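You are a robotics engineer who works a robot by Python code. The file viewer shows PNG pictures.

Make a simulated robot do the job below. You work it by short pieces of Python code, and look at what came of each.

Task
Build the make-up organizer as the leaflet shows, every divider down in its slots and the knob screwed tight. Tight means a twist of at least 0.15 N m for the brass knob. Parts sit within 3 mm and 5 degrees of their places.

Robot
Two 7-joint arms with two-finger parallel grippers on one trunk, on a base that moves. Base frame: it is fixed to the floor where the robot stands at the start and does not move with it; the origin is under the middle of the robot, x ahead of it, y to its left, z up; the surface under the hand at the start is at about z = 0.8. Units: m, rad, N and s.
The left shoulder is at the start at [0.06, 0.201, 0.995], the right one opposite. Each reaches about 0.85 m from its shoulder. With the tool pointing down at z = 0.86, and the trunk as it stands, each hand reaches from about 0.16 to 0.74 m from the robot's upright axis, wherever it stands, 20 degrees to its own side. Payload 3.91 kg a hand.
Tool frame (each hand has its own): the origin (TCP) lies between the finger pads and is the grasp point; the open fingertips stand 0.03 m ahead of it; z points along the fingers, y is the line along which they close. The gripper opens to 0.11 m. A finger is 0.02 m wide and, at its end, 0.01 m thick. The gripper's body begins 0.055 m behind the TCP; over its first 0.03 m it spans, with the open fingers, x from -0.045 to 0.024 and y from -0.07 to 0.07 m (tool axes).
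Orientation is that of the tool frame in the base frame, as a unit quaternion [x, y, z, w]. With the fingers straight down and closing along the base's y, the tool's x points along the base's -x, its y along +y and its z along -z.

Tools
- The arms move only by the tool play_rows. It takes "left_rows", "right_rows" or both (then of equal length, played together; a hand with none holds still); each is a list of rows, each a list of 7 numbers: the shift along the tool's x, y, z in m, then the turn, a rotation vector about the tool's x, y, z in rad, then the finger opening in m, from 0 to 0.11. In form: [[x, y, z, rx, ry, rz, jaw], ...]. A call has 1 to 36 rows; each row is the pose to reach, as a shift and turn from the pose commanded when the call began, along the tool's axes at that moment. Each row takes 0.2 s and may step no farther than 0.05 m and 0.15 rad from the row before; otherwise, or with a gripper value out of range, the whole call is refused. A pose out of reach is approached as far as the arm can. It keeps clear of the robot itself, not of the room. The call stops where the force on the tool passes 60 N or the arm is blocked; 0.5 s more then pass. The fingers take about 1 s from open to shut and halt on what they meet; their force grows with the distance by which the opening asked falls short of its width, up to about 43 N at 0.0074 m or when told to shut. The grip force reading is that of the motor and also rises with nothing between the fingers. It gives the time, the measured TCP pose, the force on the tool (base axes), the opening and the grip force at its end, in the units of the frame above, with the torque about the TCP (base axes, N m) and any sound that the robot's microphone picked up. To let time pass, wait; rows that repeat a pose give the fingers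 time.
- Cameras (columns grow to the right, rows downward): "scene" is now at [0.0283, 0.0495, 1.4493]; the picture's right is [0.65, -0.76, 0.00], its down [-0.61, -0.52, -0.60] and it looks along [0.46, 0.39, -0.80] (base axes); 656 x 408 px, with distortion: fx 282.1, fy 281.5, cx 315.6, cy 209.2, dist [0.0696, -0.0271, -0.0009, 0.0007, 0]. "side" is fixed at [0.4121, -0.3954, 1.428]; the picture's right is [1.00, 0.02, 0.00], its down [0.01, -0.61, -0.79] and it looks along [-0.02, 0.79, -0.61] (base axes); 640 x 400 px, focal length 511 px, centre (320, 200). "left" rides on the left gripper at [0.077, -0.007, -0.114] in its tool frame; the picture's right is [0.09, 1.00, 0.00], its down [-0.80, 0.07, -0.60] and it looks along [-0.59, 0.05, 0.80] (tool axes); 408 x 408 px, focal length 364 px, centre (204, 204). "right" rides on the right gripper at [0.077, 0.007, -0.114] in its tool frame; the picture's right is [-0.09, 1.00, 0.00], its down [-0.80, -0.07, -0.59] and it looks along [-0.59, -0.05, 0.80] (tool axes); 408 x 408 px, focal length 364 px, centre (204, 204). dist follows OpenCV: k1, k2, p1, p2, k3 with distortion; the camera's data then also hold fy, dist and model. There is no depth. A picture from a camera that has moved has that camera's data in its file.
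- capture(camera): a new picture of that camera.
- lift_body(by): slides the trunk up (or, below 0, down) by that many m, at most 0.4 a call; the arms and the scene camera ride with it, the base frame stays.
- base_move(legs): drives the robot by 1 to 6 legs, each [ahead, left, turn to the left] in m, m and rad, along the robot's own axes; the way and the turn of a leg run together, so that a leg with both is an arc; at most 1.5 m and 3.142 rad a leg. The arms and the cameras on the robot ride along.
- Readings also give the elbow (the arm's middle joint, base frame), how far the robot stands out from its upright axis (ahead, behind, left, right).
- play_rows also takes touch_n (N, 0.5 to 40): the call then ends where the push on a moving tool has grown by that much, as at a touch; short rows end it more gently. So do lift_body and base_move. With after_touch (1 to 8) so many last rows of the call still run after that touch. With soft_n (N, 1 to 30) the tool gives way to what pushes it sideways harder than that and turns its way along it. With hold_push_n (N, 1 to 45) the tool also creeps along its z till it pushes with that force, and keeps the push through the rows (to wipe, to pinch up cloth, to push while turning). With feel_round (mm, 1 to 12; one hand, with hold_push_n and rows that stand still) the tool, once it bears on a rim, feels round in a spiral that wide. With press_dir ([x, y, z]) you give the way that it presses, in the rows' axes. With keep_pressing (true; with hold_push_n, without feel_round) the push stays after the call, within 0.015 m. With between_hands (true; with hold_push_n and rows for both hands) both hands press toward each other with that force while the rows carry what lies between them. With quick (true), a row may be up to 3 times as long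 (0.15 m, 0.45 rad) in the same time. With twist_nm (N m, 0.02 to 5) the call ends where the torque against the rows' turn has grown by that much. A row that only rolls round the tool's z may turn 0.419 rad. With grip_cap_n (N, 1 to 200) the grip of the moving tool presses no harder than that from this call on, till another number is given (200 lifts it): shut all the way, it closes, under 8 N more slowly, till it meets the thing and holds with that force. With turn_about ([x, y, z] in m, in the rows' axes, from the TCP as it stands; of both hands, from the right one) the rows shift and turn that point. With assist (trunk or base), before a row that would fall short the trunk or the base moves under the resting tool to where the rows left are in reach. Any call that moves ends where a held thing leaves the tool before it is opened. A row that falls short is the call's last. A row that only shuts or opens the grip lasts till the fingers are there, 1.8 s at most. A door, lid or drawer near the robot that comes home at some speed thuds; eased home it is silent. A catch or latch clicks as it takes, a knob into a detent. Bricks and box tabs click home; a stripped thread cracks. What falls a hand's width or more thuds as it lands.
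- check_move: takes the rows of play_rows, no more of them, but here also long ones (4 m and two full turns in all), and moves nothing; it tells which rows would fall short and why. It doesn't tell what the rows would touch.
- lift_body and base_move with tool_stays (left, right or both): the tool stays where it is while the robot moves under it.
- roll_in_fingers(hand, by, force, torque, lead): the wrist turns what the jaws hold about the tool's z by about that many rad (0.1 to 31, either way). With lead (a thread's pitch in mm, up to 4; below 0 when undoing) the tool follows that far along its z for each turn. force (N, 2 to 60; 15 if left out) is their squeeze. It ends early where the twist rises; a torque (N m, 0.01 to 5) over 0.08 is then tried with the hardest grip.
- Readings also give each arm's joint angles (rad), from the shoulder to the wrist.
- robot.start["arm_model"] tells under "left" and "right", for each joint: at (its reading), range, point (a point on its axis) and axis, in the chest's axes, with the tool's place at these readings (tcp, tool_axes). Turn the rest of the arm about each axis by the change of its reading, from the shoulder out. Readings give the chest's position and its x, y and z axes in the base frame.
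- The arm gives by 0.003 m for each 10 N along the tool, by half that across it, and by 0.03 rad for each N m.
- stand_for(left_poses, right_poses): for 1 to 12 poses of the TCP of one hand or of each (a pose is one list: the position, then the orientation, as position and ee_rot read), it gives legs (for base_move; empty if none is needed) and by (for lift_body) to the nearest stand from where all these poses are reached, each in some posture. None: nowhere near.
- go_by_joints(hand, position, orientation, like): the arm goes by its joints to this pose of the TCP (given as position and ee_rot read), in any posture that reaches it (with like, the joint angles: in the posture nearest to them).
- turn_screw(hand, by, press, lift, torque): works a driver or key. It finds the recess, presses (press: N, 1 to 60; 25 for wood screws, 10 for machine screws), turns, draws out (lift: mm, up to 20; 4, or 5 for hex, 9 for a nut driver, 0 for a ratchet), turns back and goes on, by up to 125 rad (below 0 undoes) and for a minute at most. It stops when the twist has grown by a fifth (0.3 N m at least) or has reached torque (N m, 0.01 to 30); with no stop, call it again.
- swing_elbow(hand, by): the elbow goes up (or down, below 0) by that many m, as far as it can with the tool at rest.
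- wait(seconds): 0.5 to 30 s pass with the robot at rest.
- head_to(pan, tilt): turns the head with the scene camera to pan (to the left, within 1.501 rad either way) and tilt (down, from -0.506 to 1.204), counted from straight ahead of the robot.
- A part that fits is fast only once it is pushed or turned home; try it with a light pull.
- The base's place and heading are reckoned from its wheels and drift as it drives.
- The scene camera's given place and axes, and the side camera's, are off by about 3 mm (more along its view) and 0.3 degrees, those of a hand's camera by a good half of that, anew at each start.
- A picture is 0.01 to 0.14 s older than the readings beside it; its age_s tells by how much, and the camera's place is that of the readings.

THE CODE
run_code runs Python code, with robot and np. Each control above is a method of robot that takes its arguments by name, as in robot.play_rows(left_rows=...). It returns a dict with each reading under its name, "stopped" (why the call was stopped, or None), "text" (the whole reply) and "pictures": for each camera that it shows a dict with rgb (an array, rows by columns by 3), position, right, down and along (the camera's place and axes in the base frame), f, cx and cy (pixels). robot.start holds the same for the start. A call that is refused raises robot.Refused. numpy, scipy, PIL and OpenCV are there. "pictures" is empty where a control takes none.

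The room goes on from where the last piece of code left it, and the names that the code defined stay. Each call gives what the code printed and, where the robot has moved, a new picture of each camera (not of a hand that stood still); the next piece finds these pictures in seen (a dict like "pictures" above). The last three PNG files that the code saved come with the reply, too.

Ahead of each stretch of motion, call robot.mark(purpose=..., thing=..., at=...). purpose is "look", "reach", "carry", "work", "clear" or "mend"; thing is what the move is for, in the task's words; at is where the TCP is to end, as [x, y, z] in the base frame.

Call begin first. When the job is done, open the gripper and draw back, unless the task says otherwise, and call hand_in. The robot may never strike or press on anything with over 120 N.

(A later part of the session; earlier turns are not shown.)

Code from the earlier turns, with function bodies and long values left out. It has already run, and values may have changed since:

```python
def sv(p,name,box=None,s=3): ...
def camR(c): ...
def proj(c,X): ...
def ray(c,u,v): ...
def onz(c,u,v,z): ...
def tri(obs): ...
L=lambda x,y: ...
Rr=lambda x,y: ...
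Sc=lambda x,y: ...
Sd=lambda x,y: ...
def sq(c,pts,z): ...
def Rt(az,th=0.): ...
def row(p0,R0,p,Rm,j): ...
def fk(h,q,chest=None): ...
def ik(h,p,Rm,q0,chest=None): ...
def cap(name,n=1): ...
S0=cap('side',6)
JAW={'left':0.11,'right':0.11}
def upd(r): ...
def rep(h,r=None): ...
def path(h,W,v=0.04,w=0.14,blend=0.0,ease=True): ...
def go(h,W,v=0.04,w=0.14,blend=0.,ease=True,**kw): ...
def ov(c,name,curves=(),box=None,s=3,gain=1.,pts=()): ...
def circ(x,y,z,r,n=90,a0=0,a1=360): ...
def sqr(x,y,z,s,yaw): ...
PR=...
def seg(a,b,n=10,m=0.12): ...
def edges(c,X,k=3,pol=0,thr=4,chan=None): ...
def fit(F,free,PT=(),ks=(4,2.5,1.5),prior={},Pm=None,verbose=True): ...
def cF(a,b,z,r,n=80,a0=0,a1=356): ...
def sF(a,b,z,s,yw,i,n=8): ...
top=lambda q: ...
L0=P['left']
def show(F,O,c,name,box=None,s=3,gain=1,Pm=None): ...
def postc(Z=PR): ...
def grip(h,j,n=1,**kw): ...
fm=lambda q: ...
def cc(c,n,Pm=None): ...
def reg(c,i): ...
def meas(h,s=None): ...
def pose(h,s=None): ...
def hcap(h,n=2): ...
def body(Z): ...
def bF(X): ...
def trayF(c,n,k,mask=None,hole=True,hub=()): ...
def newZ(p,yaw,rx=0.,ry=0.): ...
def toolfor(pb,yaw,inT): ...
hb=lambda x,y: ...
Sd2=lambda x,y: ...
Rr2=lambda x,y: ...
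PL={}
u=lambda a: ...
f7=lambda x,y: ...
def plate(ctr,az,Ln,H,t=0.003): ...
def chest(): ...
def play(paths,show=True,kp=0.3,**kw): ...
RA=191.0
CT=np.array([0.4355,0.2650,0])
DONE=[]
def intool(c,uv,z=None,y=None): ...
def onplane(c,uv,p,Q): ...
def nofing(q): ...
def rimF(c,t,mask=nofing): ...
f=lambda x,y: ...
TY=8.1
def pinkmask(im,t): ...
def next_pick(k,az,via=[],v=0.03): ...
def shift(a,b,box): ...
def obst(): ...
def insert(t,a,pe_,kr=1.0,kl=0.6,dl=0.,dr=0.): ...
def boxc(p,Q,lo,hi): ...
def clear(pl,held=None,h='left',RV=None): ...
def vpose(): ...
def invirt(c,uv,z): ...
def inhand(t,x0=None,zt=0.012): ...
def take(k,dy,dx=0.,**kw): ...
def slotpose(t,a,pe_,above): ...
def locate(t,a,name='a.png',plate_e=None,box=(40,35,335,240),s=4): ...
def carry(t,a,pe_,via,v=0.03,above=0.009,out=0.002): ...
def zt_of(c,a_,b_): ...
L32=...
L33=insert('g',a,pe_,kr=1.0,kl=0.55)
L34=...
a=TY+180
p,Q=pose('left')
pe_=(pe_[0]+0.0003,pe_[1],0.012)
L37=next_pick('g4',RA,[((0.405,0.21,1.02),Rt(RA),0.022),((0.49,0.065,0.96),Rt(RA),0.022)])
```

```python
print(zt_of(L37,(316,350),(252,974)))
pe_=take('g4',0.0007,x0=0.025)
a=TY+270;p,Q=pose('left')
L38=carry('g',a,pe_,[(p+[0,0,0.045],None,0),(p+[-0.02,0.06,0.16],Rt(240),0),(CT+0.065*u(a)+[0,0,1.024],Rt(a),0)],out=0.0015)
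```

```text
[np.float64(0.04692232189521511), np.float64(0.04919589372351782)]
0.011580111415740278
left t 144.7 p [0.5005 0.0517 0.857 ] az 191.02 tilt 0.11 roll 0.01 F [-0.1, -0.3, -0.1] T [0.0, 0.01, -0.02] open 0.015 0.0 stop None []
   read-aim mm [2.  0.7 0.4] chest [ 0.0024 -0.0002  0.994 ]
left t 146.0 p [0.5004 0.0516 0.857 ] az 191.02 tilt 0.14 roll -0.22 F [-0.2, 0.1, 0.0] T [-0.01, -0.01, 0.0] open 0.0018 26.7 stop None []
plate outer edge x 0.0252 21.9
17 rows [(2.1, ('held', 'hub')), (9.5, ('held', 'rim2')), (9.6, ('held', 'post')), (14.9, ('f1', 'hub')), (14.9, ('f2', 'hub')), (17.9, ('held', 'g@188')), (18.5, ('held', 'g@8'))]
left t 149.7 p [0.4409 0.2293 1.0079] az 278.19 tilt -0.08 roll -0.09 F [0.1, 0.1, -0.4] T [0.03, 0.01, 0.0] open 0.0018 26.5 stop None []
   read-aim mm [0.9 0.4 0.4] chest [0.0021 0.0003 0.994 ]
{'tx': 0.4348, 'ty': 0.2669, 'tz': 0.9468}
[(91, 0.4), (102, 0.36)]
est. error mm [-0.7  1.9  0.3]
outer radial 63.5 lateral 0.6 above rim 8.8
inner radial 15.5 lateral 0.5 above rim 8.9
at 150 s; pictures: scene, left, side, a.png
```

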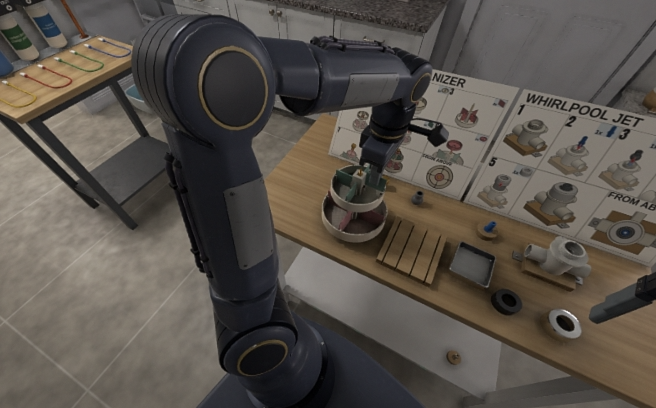

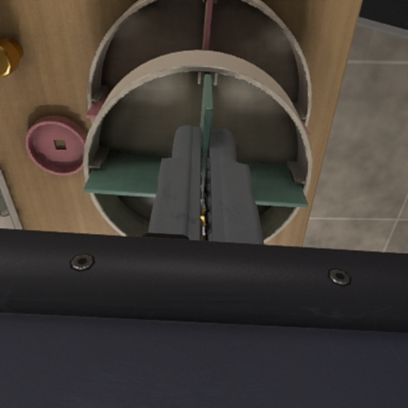

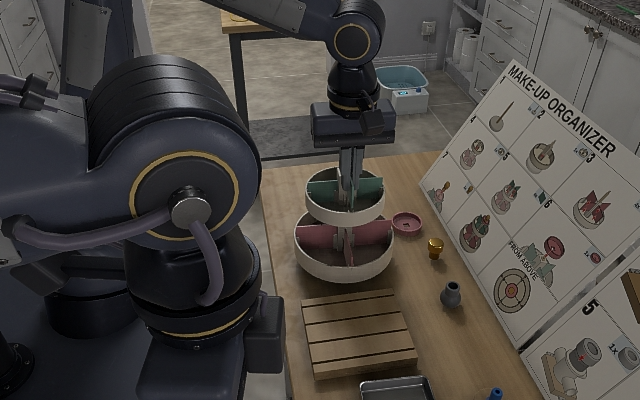

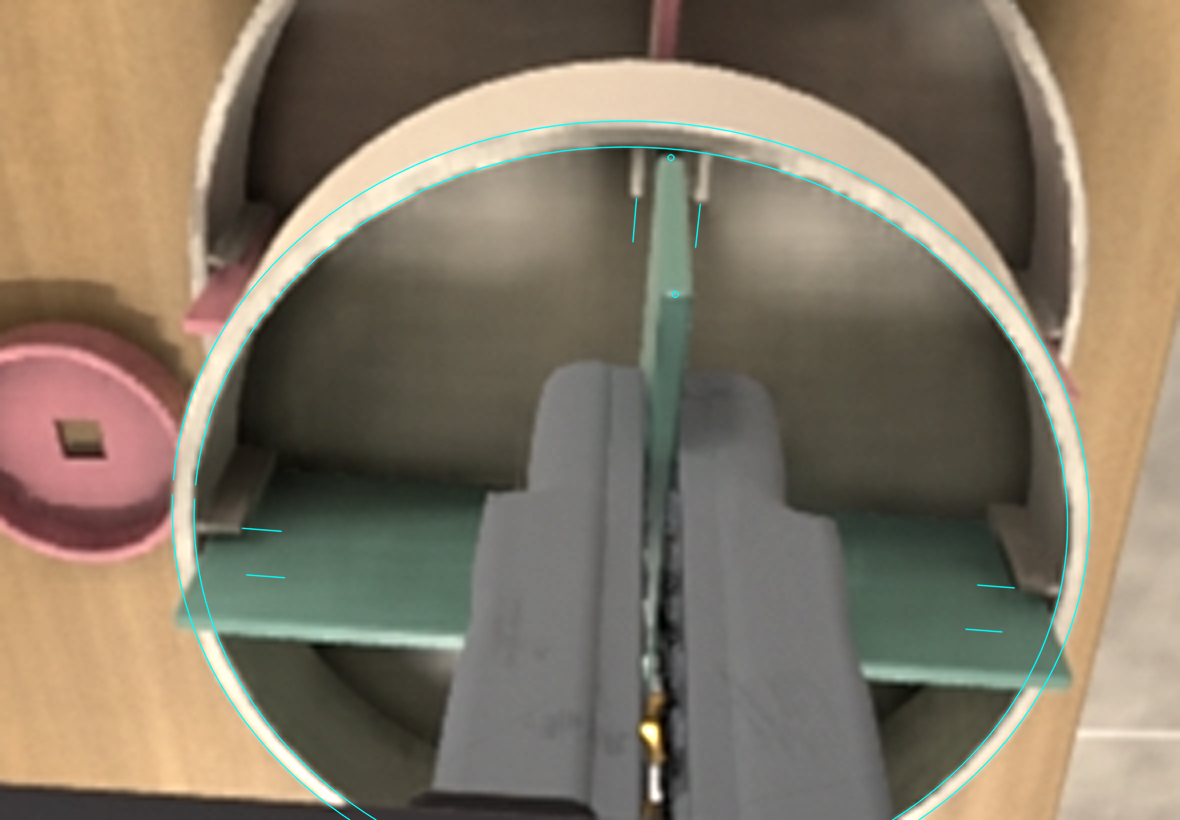

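```python
L39=insert('g',a,pe_,kr=1.0,kl=0.55)
```

```text
left t 152.6 p [0.4414 0.2311 0.9756] az 278.19 tilt -0.06 roll -0.25 F [-0.3, -0.9, -0.5] T [-0.06, 0.02, 0.02] open 0.0018 26.6 stop stopped in row 11 (left hand): the force on the tool changed by as much as was asked; the commanded pose now lies on the row's line, as far along as the tool got []
   read-aim mm [1.1 1.3 5.2] chest [0.0021 0.0002 0.9939]
{'tx': 0.437, 'ty': 0.2661, 'tz': 0.9471}
[(60, 0.3), (78, 0.49)]
est. error mm [1.5 1.1 0.6]
outer radial 60.4 lateral 0.1 above rim -23.6
inner radial 12.4 lateral 0.0 above rim -23.5
at 153 s; pictures: scene, left, side, a.png, b.png
```

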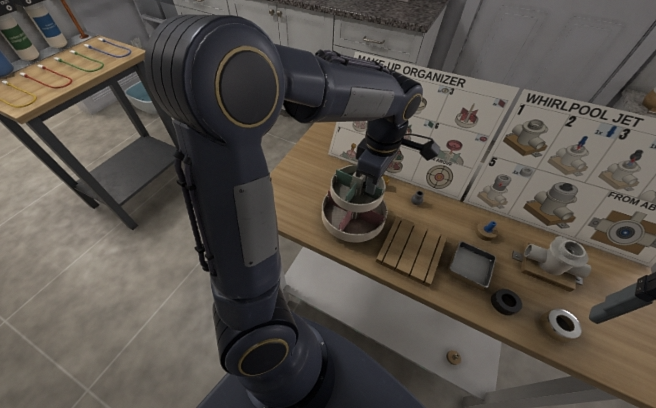

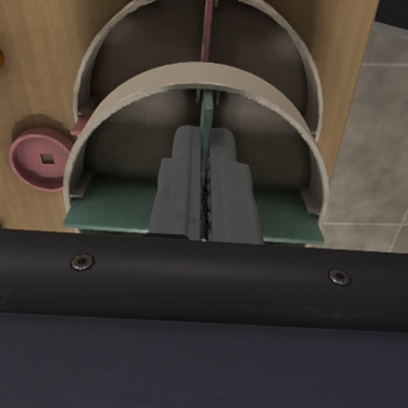

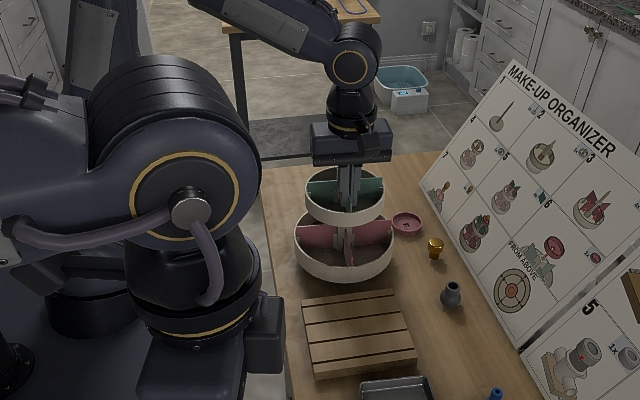

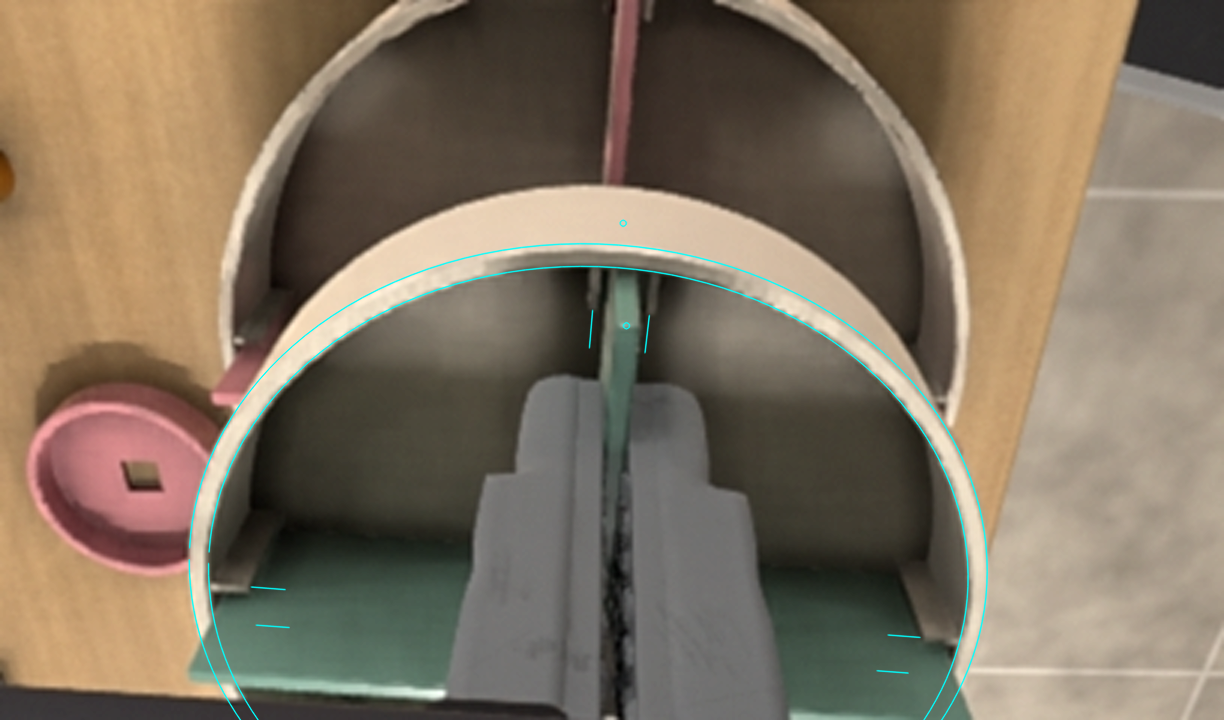

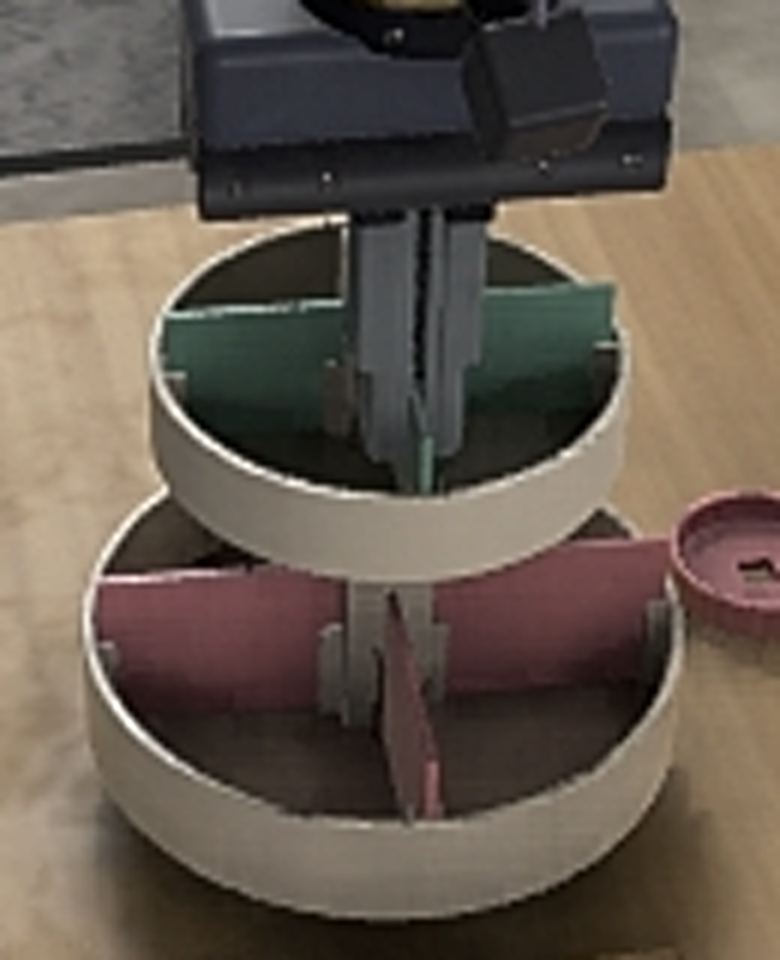

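```python
DONE.append(('g',TY+270))
PR.update(dx=0.558,dy=0.347,dz=0.812,dR=0.0265,dzf=0.802,dyaw=19.,dh=0.0108)
ov(cc(L32,'left'),'a.png',[circ(PR['dx'],PR['dy'],PR['dz'],PR['dR']),sqr(PR['dx'],PR['dy'],PR['dzf'],PR['dh'],19)],(320,0,408,170),6,1.4)
ov(cc(L38,'left'),'b.png',[circ(PR['dx'],PR['dy'],PR['dz'],PR['dR']),sqr(PR['dx'],PR['dy'],PR['dzf'],PR['dh'],19)],(0,30,100,190),6,1.4)
ov(cc(S0,'side'),'c.png',[circ(PR['dx'],PR['dy'],PR['dz'],PR['dR'])],(385,205,455,270),14,1.5)
```

```text
at 153 s; pictures: a.png, b.png, c.png
```

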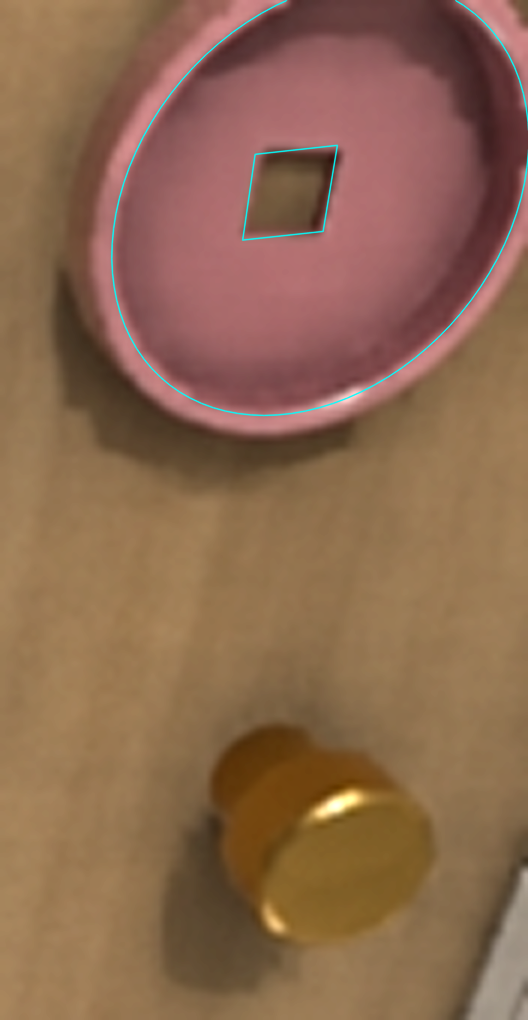

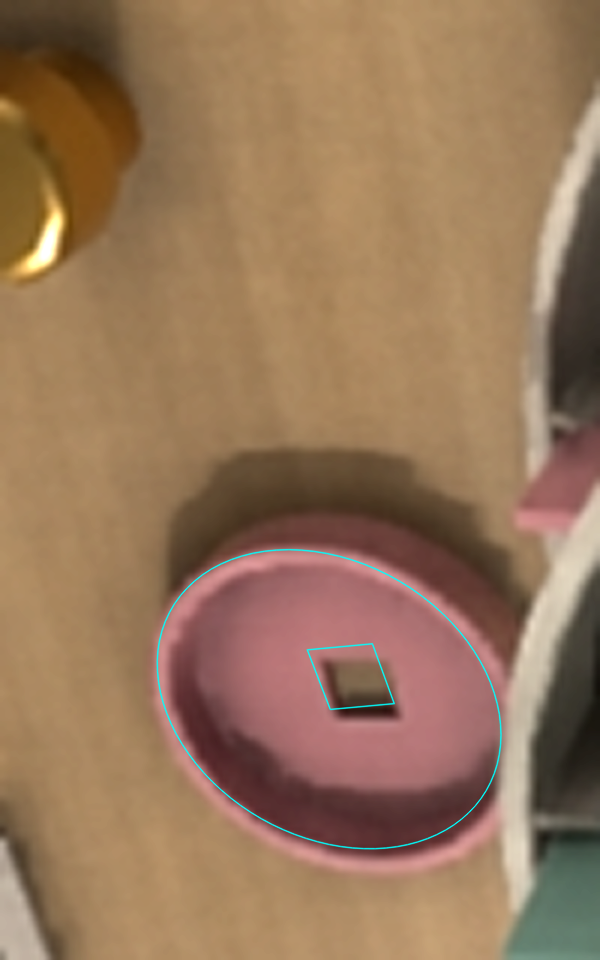

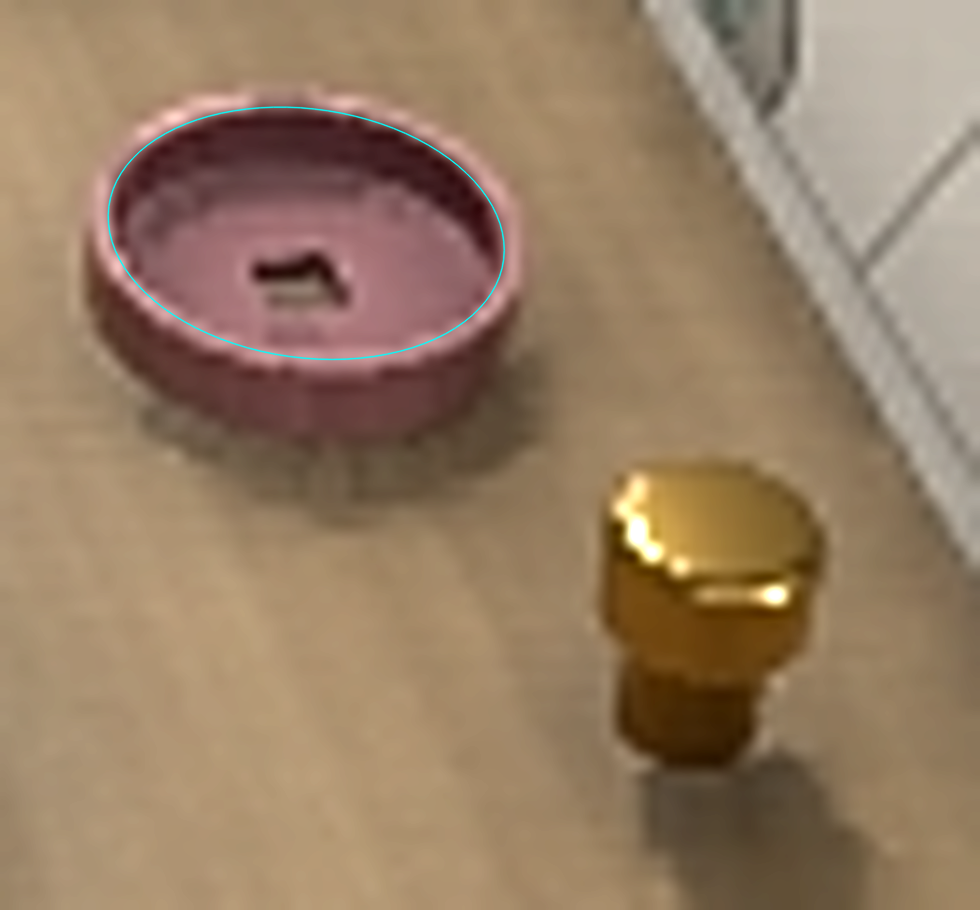

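```python
PK=[0.3,-1.0,1.0]
def shifted(c,d):
    c=dict(c);c['position']=c['position']-np.array(d)*1e-3;return c
A32,A38,A33,A39=shifted(L32,[1.3,-1,-0.2]),shifted(L38,[-0.7,1.9,0.3]),shifted(L33,[1.4,-0.4,0.3]),shifted(L39,[1.5,1.1,0.6])
PR.update(dR=0.0295,dRi=0.0268)
Fd=[]
for c,n in((A32,'left'),(A38,'left'),(A33,'left'),(A39,'left'),(S0,'side'),(L0,'left')):
    Fd+=[(c,n,cF('dx','dy','dz','dR',50),1,None),(c,n,cF('dx','dy','dz','dRi',50),-1,None)]
    if n=='left':Fd+=[(c,n,sF('dx','dy','dzf','dh','dyaw',i),-1,None) for i in range(4)]
O=fit(Fd,'dx dy dz dR dRi dzf dh dyaw'.split(),ks=(3,2,1.5))
show(Fd,O,A32,'a.png',(320,0,408,90),8,1.3)
KN=tri([(cc(A32,'left'),320+348/6,866/6),(cc(S0,'side'),385+716/14,205+527/14),(cc(L0,'left'),221/4,865/4)]);print(KN)
DI=np.array([PR['dx'],PR['dy'],0]);DA=275.
p,Q=pose('left');g=DI+[0,0,0.8325]
plD=[(p+[0,0,0.05],None,0.022),((0.52,0.28,1.03),Rt(DA),0.06),(g+[0,0,0.14],Rt(DA),0.076),(g+[0,0,0.04],Rt(DA),0.076),(g+[0,0,0.028],Rt(DA),0.076),(g+[0,0,0.025],Rt(DA),0.076)]
JAW['left']=0.022;clear(path('left',plD+[(g,None,None)],v=0.03,blend=2));JAW['left']=0
```

```text
{'dx': 0.5576, 'dy': 0.3479, 'dz': 0.8112, 'dR': 0.0293, 'dRi': 0.0263, 'dzf': 0.8012, 'dh': 0.0106, 'dyaw': 12.5808}
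[(29, 0.29), (34, 0.4), (8, 0.09), (8, 0.18), (8, 0.23), (8, 0.14), (45, 0.6), (49, 0.52), (8, 0.48), (8, 0.43), (8, 0.51), (8, 0.3), (25, 0.18), (27, 0.21), (8, 0.13), (8, 0.08), (8, 0.46), (8, 0.07), (39, 0.43), (39, 0.37), (8, 0.03), (8, 0.76), (8, 0.39), (8, 0.76), (50, 0.29), (50, 0.3), (50, 0.95), (50, 0.81), (8, 0.72), (8, 1.36), (8, 0.73), (8, 1.33)]
(array([0.5981, 0.2683, 0.8303]), [array([0.2, 0.2]), array([-0.,  0.]), array([ 0.1, -0.1])])
16 rows [(0.6, ('f1', 'post')), (10.5, ('f2', 'g@278')), (11.2, ('f1', 'hub')), (11.4, ('f1', 'g@278')), (12.4, ('f2', 'hub')), (13.0, ('f1', 'rim2')), (13.2, ('f1', 'rim'))]
at 153 s; pictures: a.png
```

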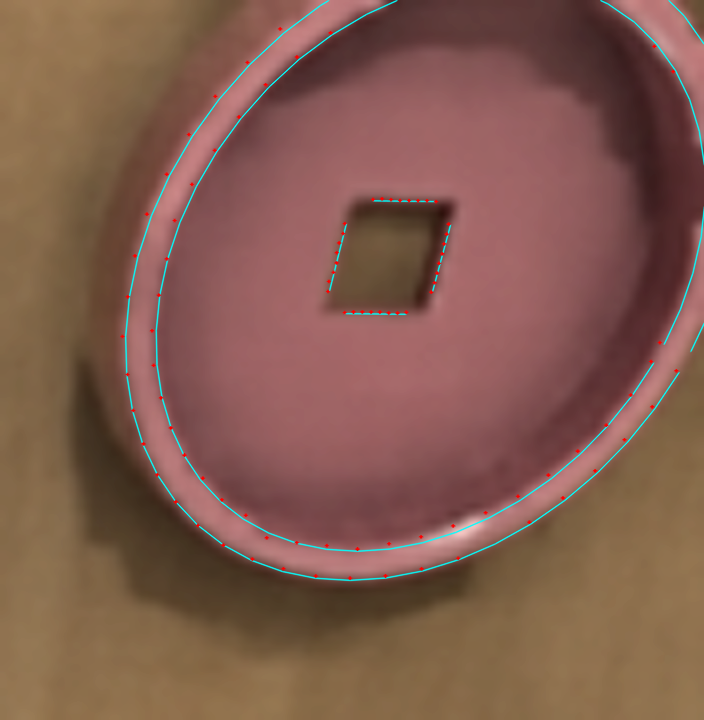

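```python
p,Q=pose('left');g=DI+[0,0,0.8312];DA=278.
robot.mark(purpose='clear',thing='green divider',at=list(p+[0,0,0.05]))
grip('left',0.022)
plD=[(p+[0,0,0.05],None,0.022),((0.525,0.255,1.025),Rt(DA),0.055),(g+[0,0,0.14],Rt(DA),0.076),(g+[0,0,0.04],Rt(DA),0.076),(g+[0,0,0.024],Rt(DA),0.076),(g+[0,0,0.022],Rt(DA),0.076)]
pl=path('left',plD,v=0.03,blend=2);assert clear(pl)>4
robot.mark(purpose='reach',thing='pink dish',at=list(g))
play({'left':pl})
def dishfit(c,Z,mask=fm,free='dx dy dz dyaw'.split(),ks=(6,3,1.5)):
    Fd=[(c,'left',cF('dx','dy','dz','dR',70),1,mask),(c,'left',cF('dx','dy','dz','dRi',70),-1,mask)]
    for i in range(4):Fd.append((c,'left',(lambda i:lambda Z:seg(*sqr(Z['dx'],Z['dy'],Z['dz']-0.010,Z['dh'],Z['dyaw'])[i:i+2],12,0.18))(i),0,None))
    O=fit(Fd,free,Pm=Z,ks=ks);show(Fd,O,c,'a.png',(110,70,300,220),6,1.5,Pm=Z)
L40=hcap('left',3);Z=dict(PR);dishfit(L40,Z)
```

```text
left t 153.3 p [0.4397 0.2319 0.9735] az 278.19 tilt -0.08 roll -0.09 F [0.4, 0.2, -0.2] T [0.01, -0.03, -0.02] open 0.022 0.0 stop None []
15 rows [(10.5, ('f2', 'g@278')), (10.7, ('f1', 'g@8')), (11.3, ('f1', 'g@278')), (12.0, ('f1', 'rim')), (12.6, ('f1', 'hub')), (13.0, ('f1', 'rim2')), (13.2, ('f2', 'hub'))]
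left t 156.8 p [0.5574 0.3477 0.8512] az 278.03 tilt 0.14 roll 0.33 F [-0.4, 0.5, 0.3] T [-0.03, 0.01, 0.0] open 0.0752 0.0 stop None []
   read-aim mm [-1.  -0.3 -3.1] chest [0.003  0.0004 0.9954]
{'dx': 0.5577, 'dy': 0.3469, 'dz': 0.8144, 'dyaw': 14.5709}
[(69, 0.59), (70, 0.84), (12, 0.49), (12, 0.55), (12, 0.1), (12, 0.19)]
at 157 s; pictures: scene, left, side, a.png
```

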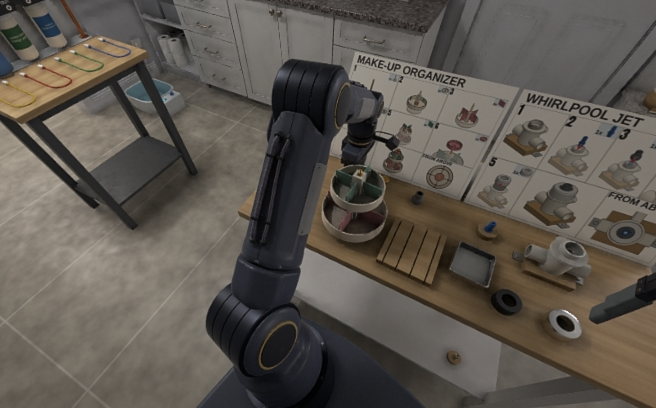

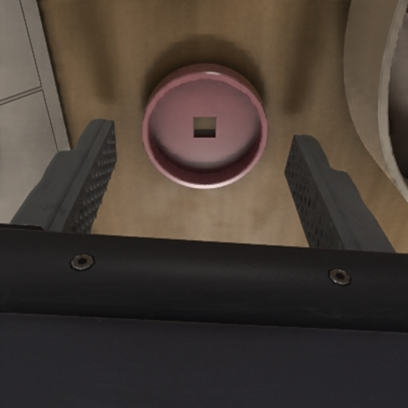

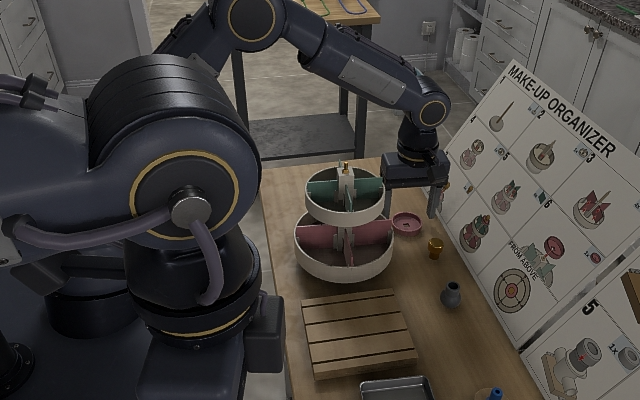

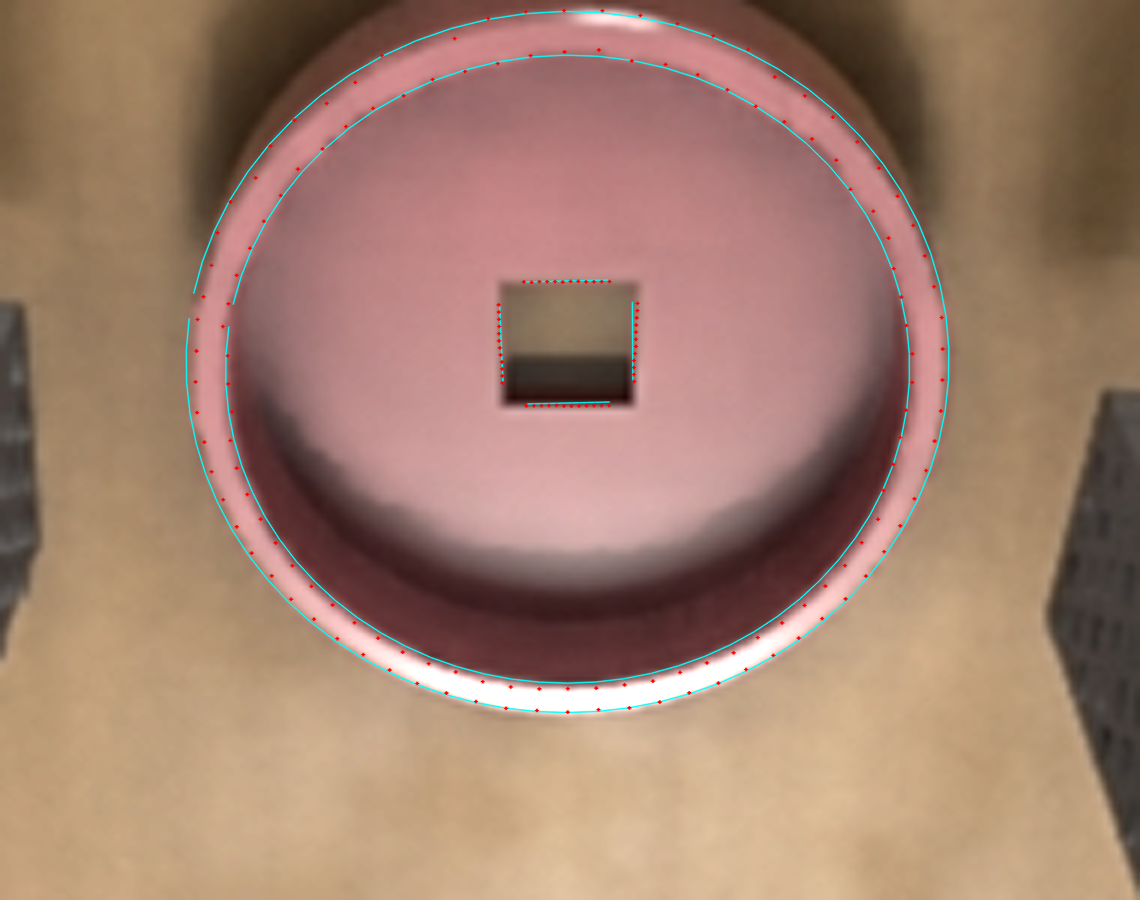

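```python
g=np.array([Z['dx'],Z['dy']+0.0003,0.834])
r=go('left',[(g,Rt(DA),0.072)],v=0.005,ease=False,touch_n=4)
assert not r['stopped']
r=grip('left',0.0,grip_cap_n=15)
L41=hcap('left',3);Z.update(dR=0.029,dRi=0.0265);dishfit(L41,Z,lambda q:(q[:,1]<225)&~((q[:,1]>122)&((q[:,0]<141)|(q[:,0]>266))))
p,Q=pose('left');print(Q.inv().apply(np.array([Z['dx'],Z['dy'],Z['dz']])-p))
S41=cap('side',3);ov(S41,'b.png',[],(290,140,460,290),6,1.4)
```

```text
left t 157.9 p [0.5559 0.3486 0.8338] az 278.03 tilt -0.09 roll 0.08 F [0.2, 0.6, -0.2] T [0.03, 0.0, -0.02] open 0.0718 0.1 stop None []
   read-aim mm [-1.8  1.4 -0.2] chest [0.003  0.0004 0.9954]
left t 159.7 p [0.5557 0.349  0.8339] az 277.87 tilt 0.06 roll 0.25 F [0.3, -0.6, 0.2] T [0.01, 0.01, -0.01] open 0.058 12.2 stop None []
{'dx': 0.5578, 'dy': 0.3451, 'dz': 0.8154, 'dyaw': 11.5704}
[(48, 0.38), (62, 0.15), (12, 0.34), (12, 0.1), (12, 0.04), (12, 0.34)]
[ 0.0025 -0.0002  0.0186]
at 160 s; pictures: scene, left, side, a.png, b.png
```

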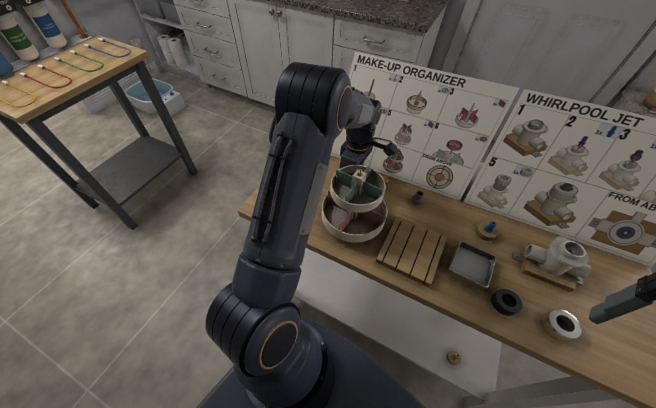

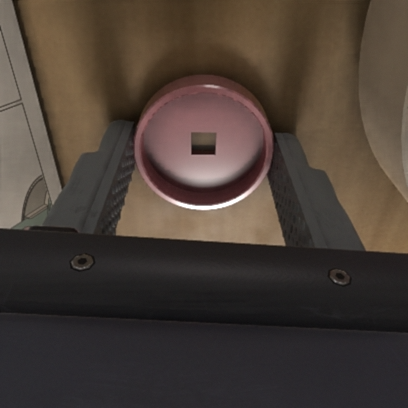

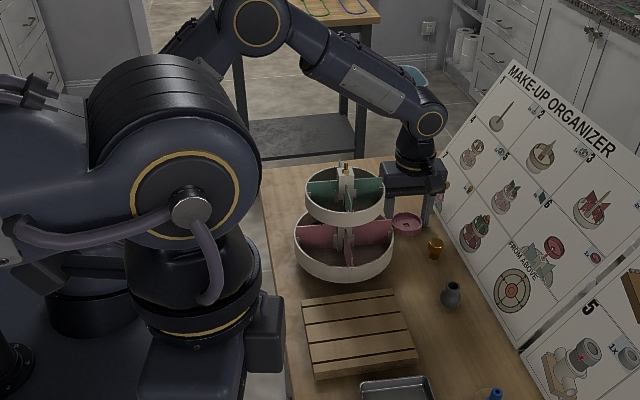

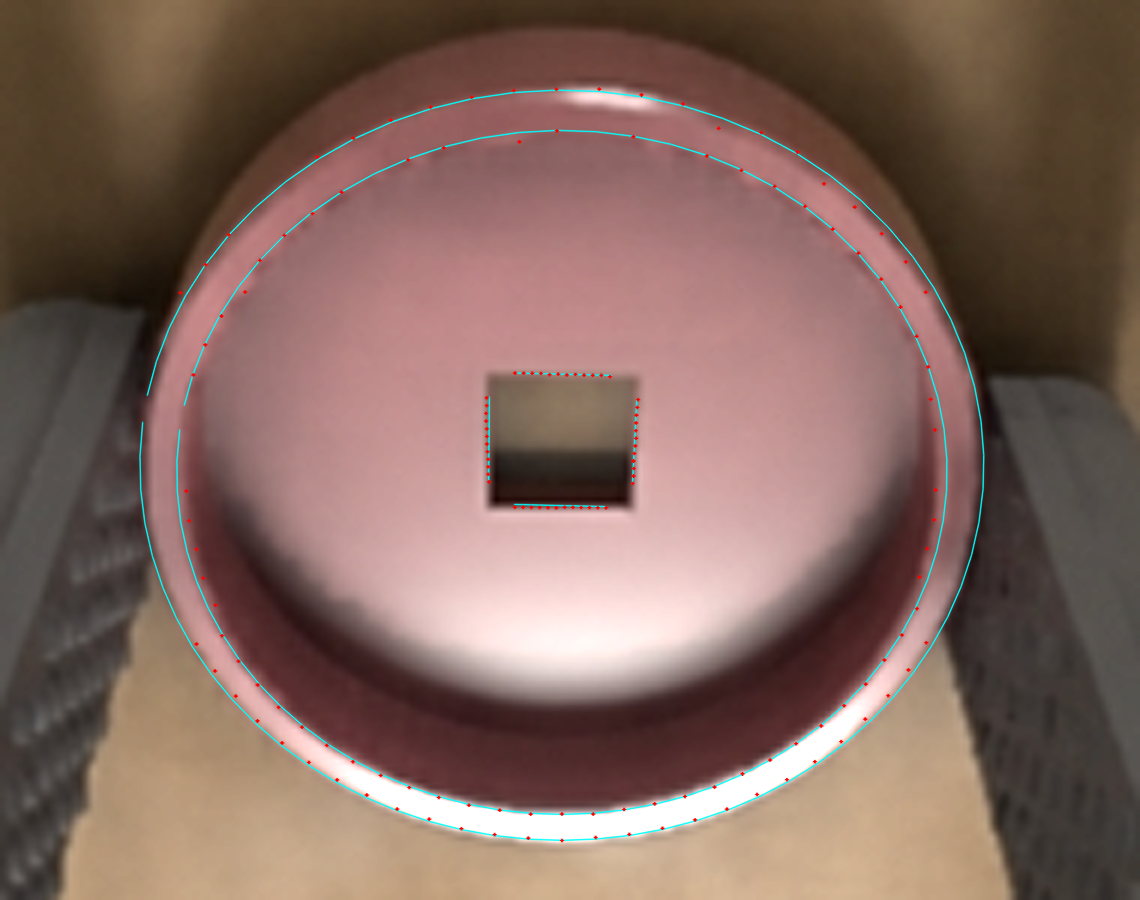

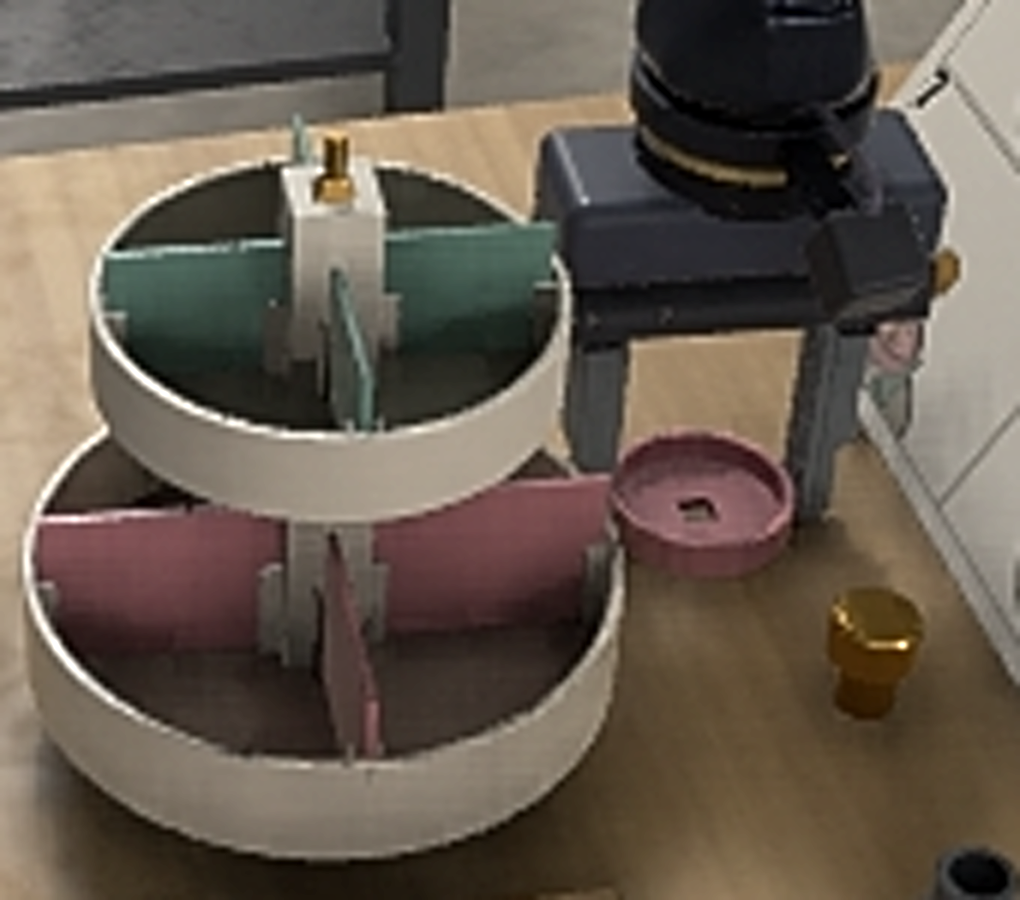

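```python
dT=np.array([0.0025,-0.0002,0.032]);Qd=Rt(274.3)
p,Q=pose('left');pt=CT+[0,0,0.9975+0.006]-Qd.apply(dT);pe=CT+[0,0,0.9785]-Qd.apply(dT)
pl=path('left',[(p+[0,0,0.17],None,0),(p*[.6,.6,0]+pt*[.4,.4,0]+[0,0,1.055],Qd,0),(pt+[0,0,0.018],Qd,0),(pt+[0,0,0.005],Qd,0),(pt+[0,0,0.001],Qd,0),(pt,Qd,0)],v=0.03,blend=2)
assert clear([(a_,b_,0.058) for a_,b_,_ in pl],([-0.028,-0.03,0.018],[0.033,0.03,0.032]))>3
robot.mark(purpose='carry',thing='pink dish',at=list(pe))
play({'left':pl})
_nf=nofing
def nofing(q): return (q[:,1]<228)&~((q[:,1]>118)&(np.abs(q[:,0]-204)<100+(q[:,1]-118)*0.6))&(np.hypot(q[:,0]-204,q[:,1]-142)>72)
L42=hcap('left',3);ov(cc(L42,'left'),'a.png',[circ(*CT[:2],0.9465,r_) for r_ in(0.0648,0.0618)]+[circ(*CT[:2],0.8555,r_) for r_ in(0.0855,0.0825)]+[circ(*CT[:2],0.9975,0.003),sqr(*CT[:2],0.9785,0.0242,8.1)],(80,0,330,220),5,1.4)
ov(cap('side',3),'b.png',[],(310,135,385,205),12,1.4)
```

```text
15 rows [(5.5, ('held', 'post')), (18.6, ('body', 'rim2')), (19.1, ('f1', 'rim')), (21.4, ('held', 'rim')), (23.5, ('held', 'hub')), (24.5, ('f1', 'post')), (24.5, ('f2', 'post'))]
left t 163.0 p [0.434  0.2682 1.0336] az 274.13 tilt 0.01 roll -0.16 F [0.4, 0.3, -1.0] T [-0.01, -0.03, 0.0] open 0.058 12.5 stop None []
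   read-aim mm [-0.6  0.8 -2.2] chest [0.0025 0.0003 0.9954]
at 163 s; pictures: scene, left, side, a.png, b.png
```

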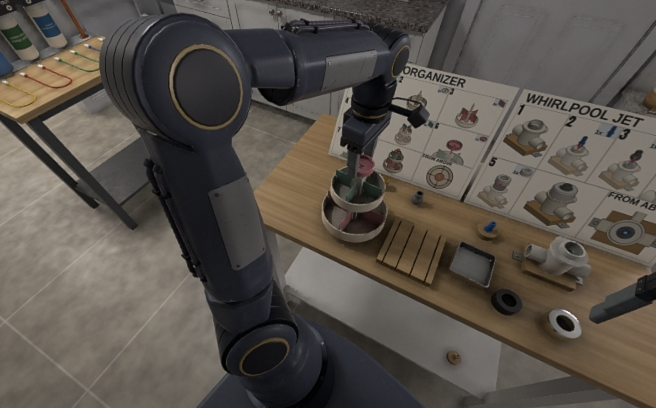

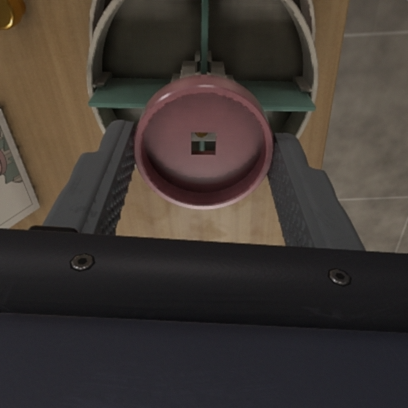

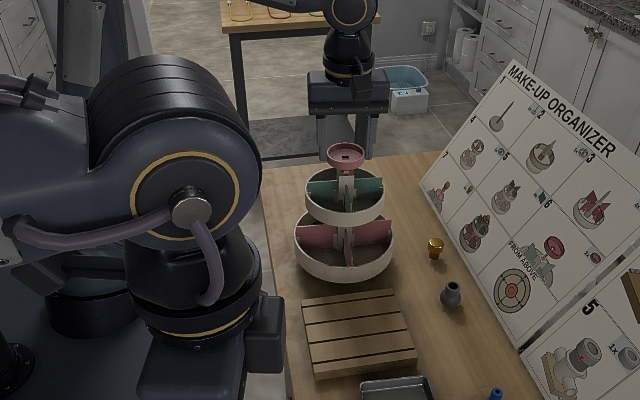

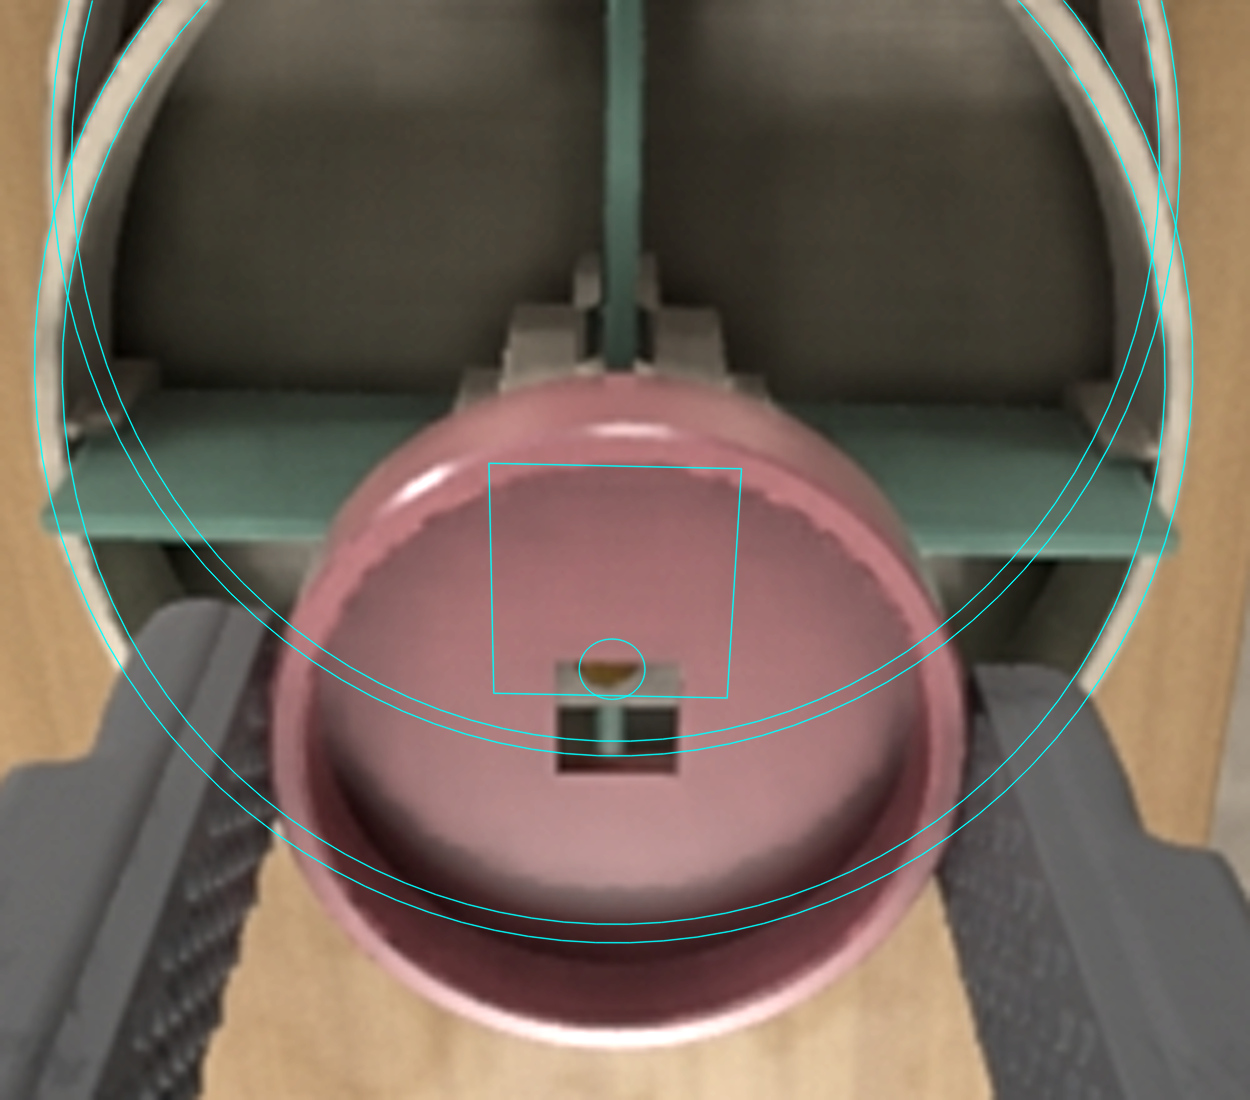

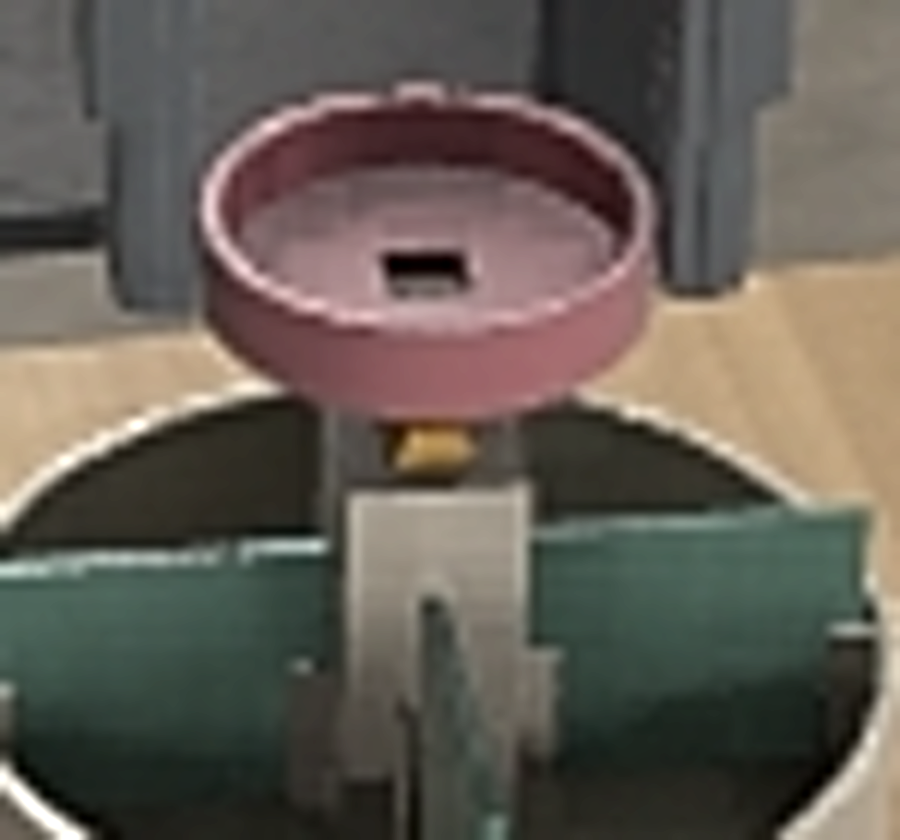

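```python
p,Q=pose('left');print(p+Q.apply(dT))
d=np.array([0.0007,0.0002,-0.003])
r=go('left',[(p+d,Qd,0),([*(p+d)[:2],pe[2]-0.003],Qd,0)],v=0.003,ease=False,touch_n=3)
print(pe)
L43=hcap('left',3);ov(L43,'a.png',[],(120,60,290,220),6,1.4);ov(cap('side',3),'b.png',[],(310,135,385,205),12,1.4)
```

```text
[0.4349 0.2651 1.0032]
left t 165.5 p [0.436  0.2693 1.0126] az 274.13 tilt 0.08 roll -0.08 F [0.1, -1.7, -0.5] T [-0.05, -0.03, 0.0] open 0.058 12.4 stop stopped in row 10 (left hand): the force on the tool changed by as much as was asked; the commanded pose now lies on the row's line, as far along as the tool got []
   read-aim mm [0.9 1.7 5.1] chest [0.0025 0.0001 0.9953]
[0.4351 0.2675 1.0105]
at 166 s; pictures: scene, left, side, a.png, b.png
```

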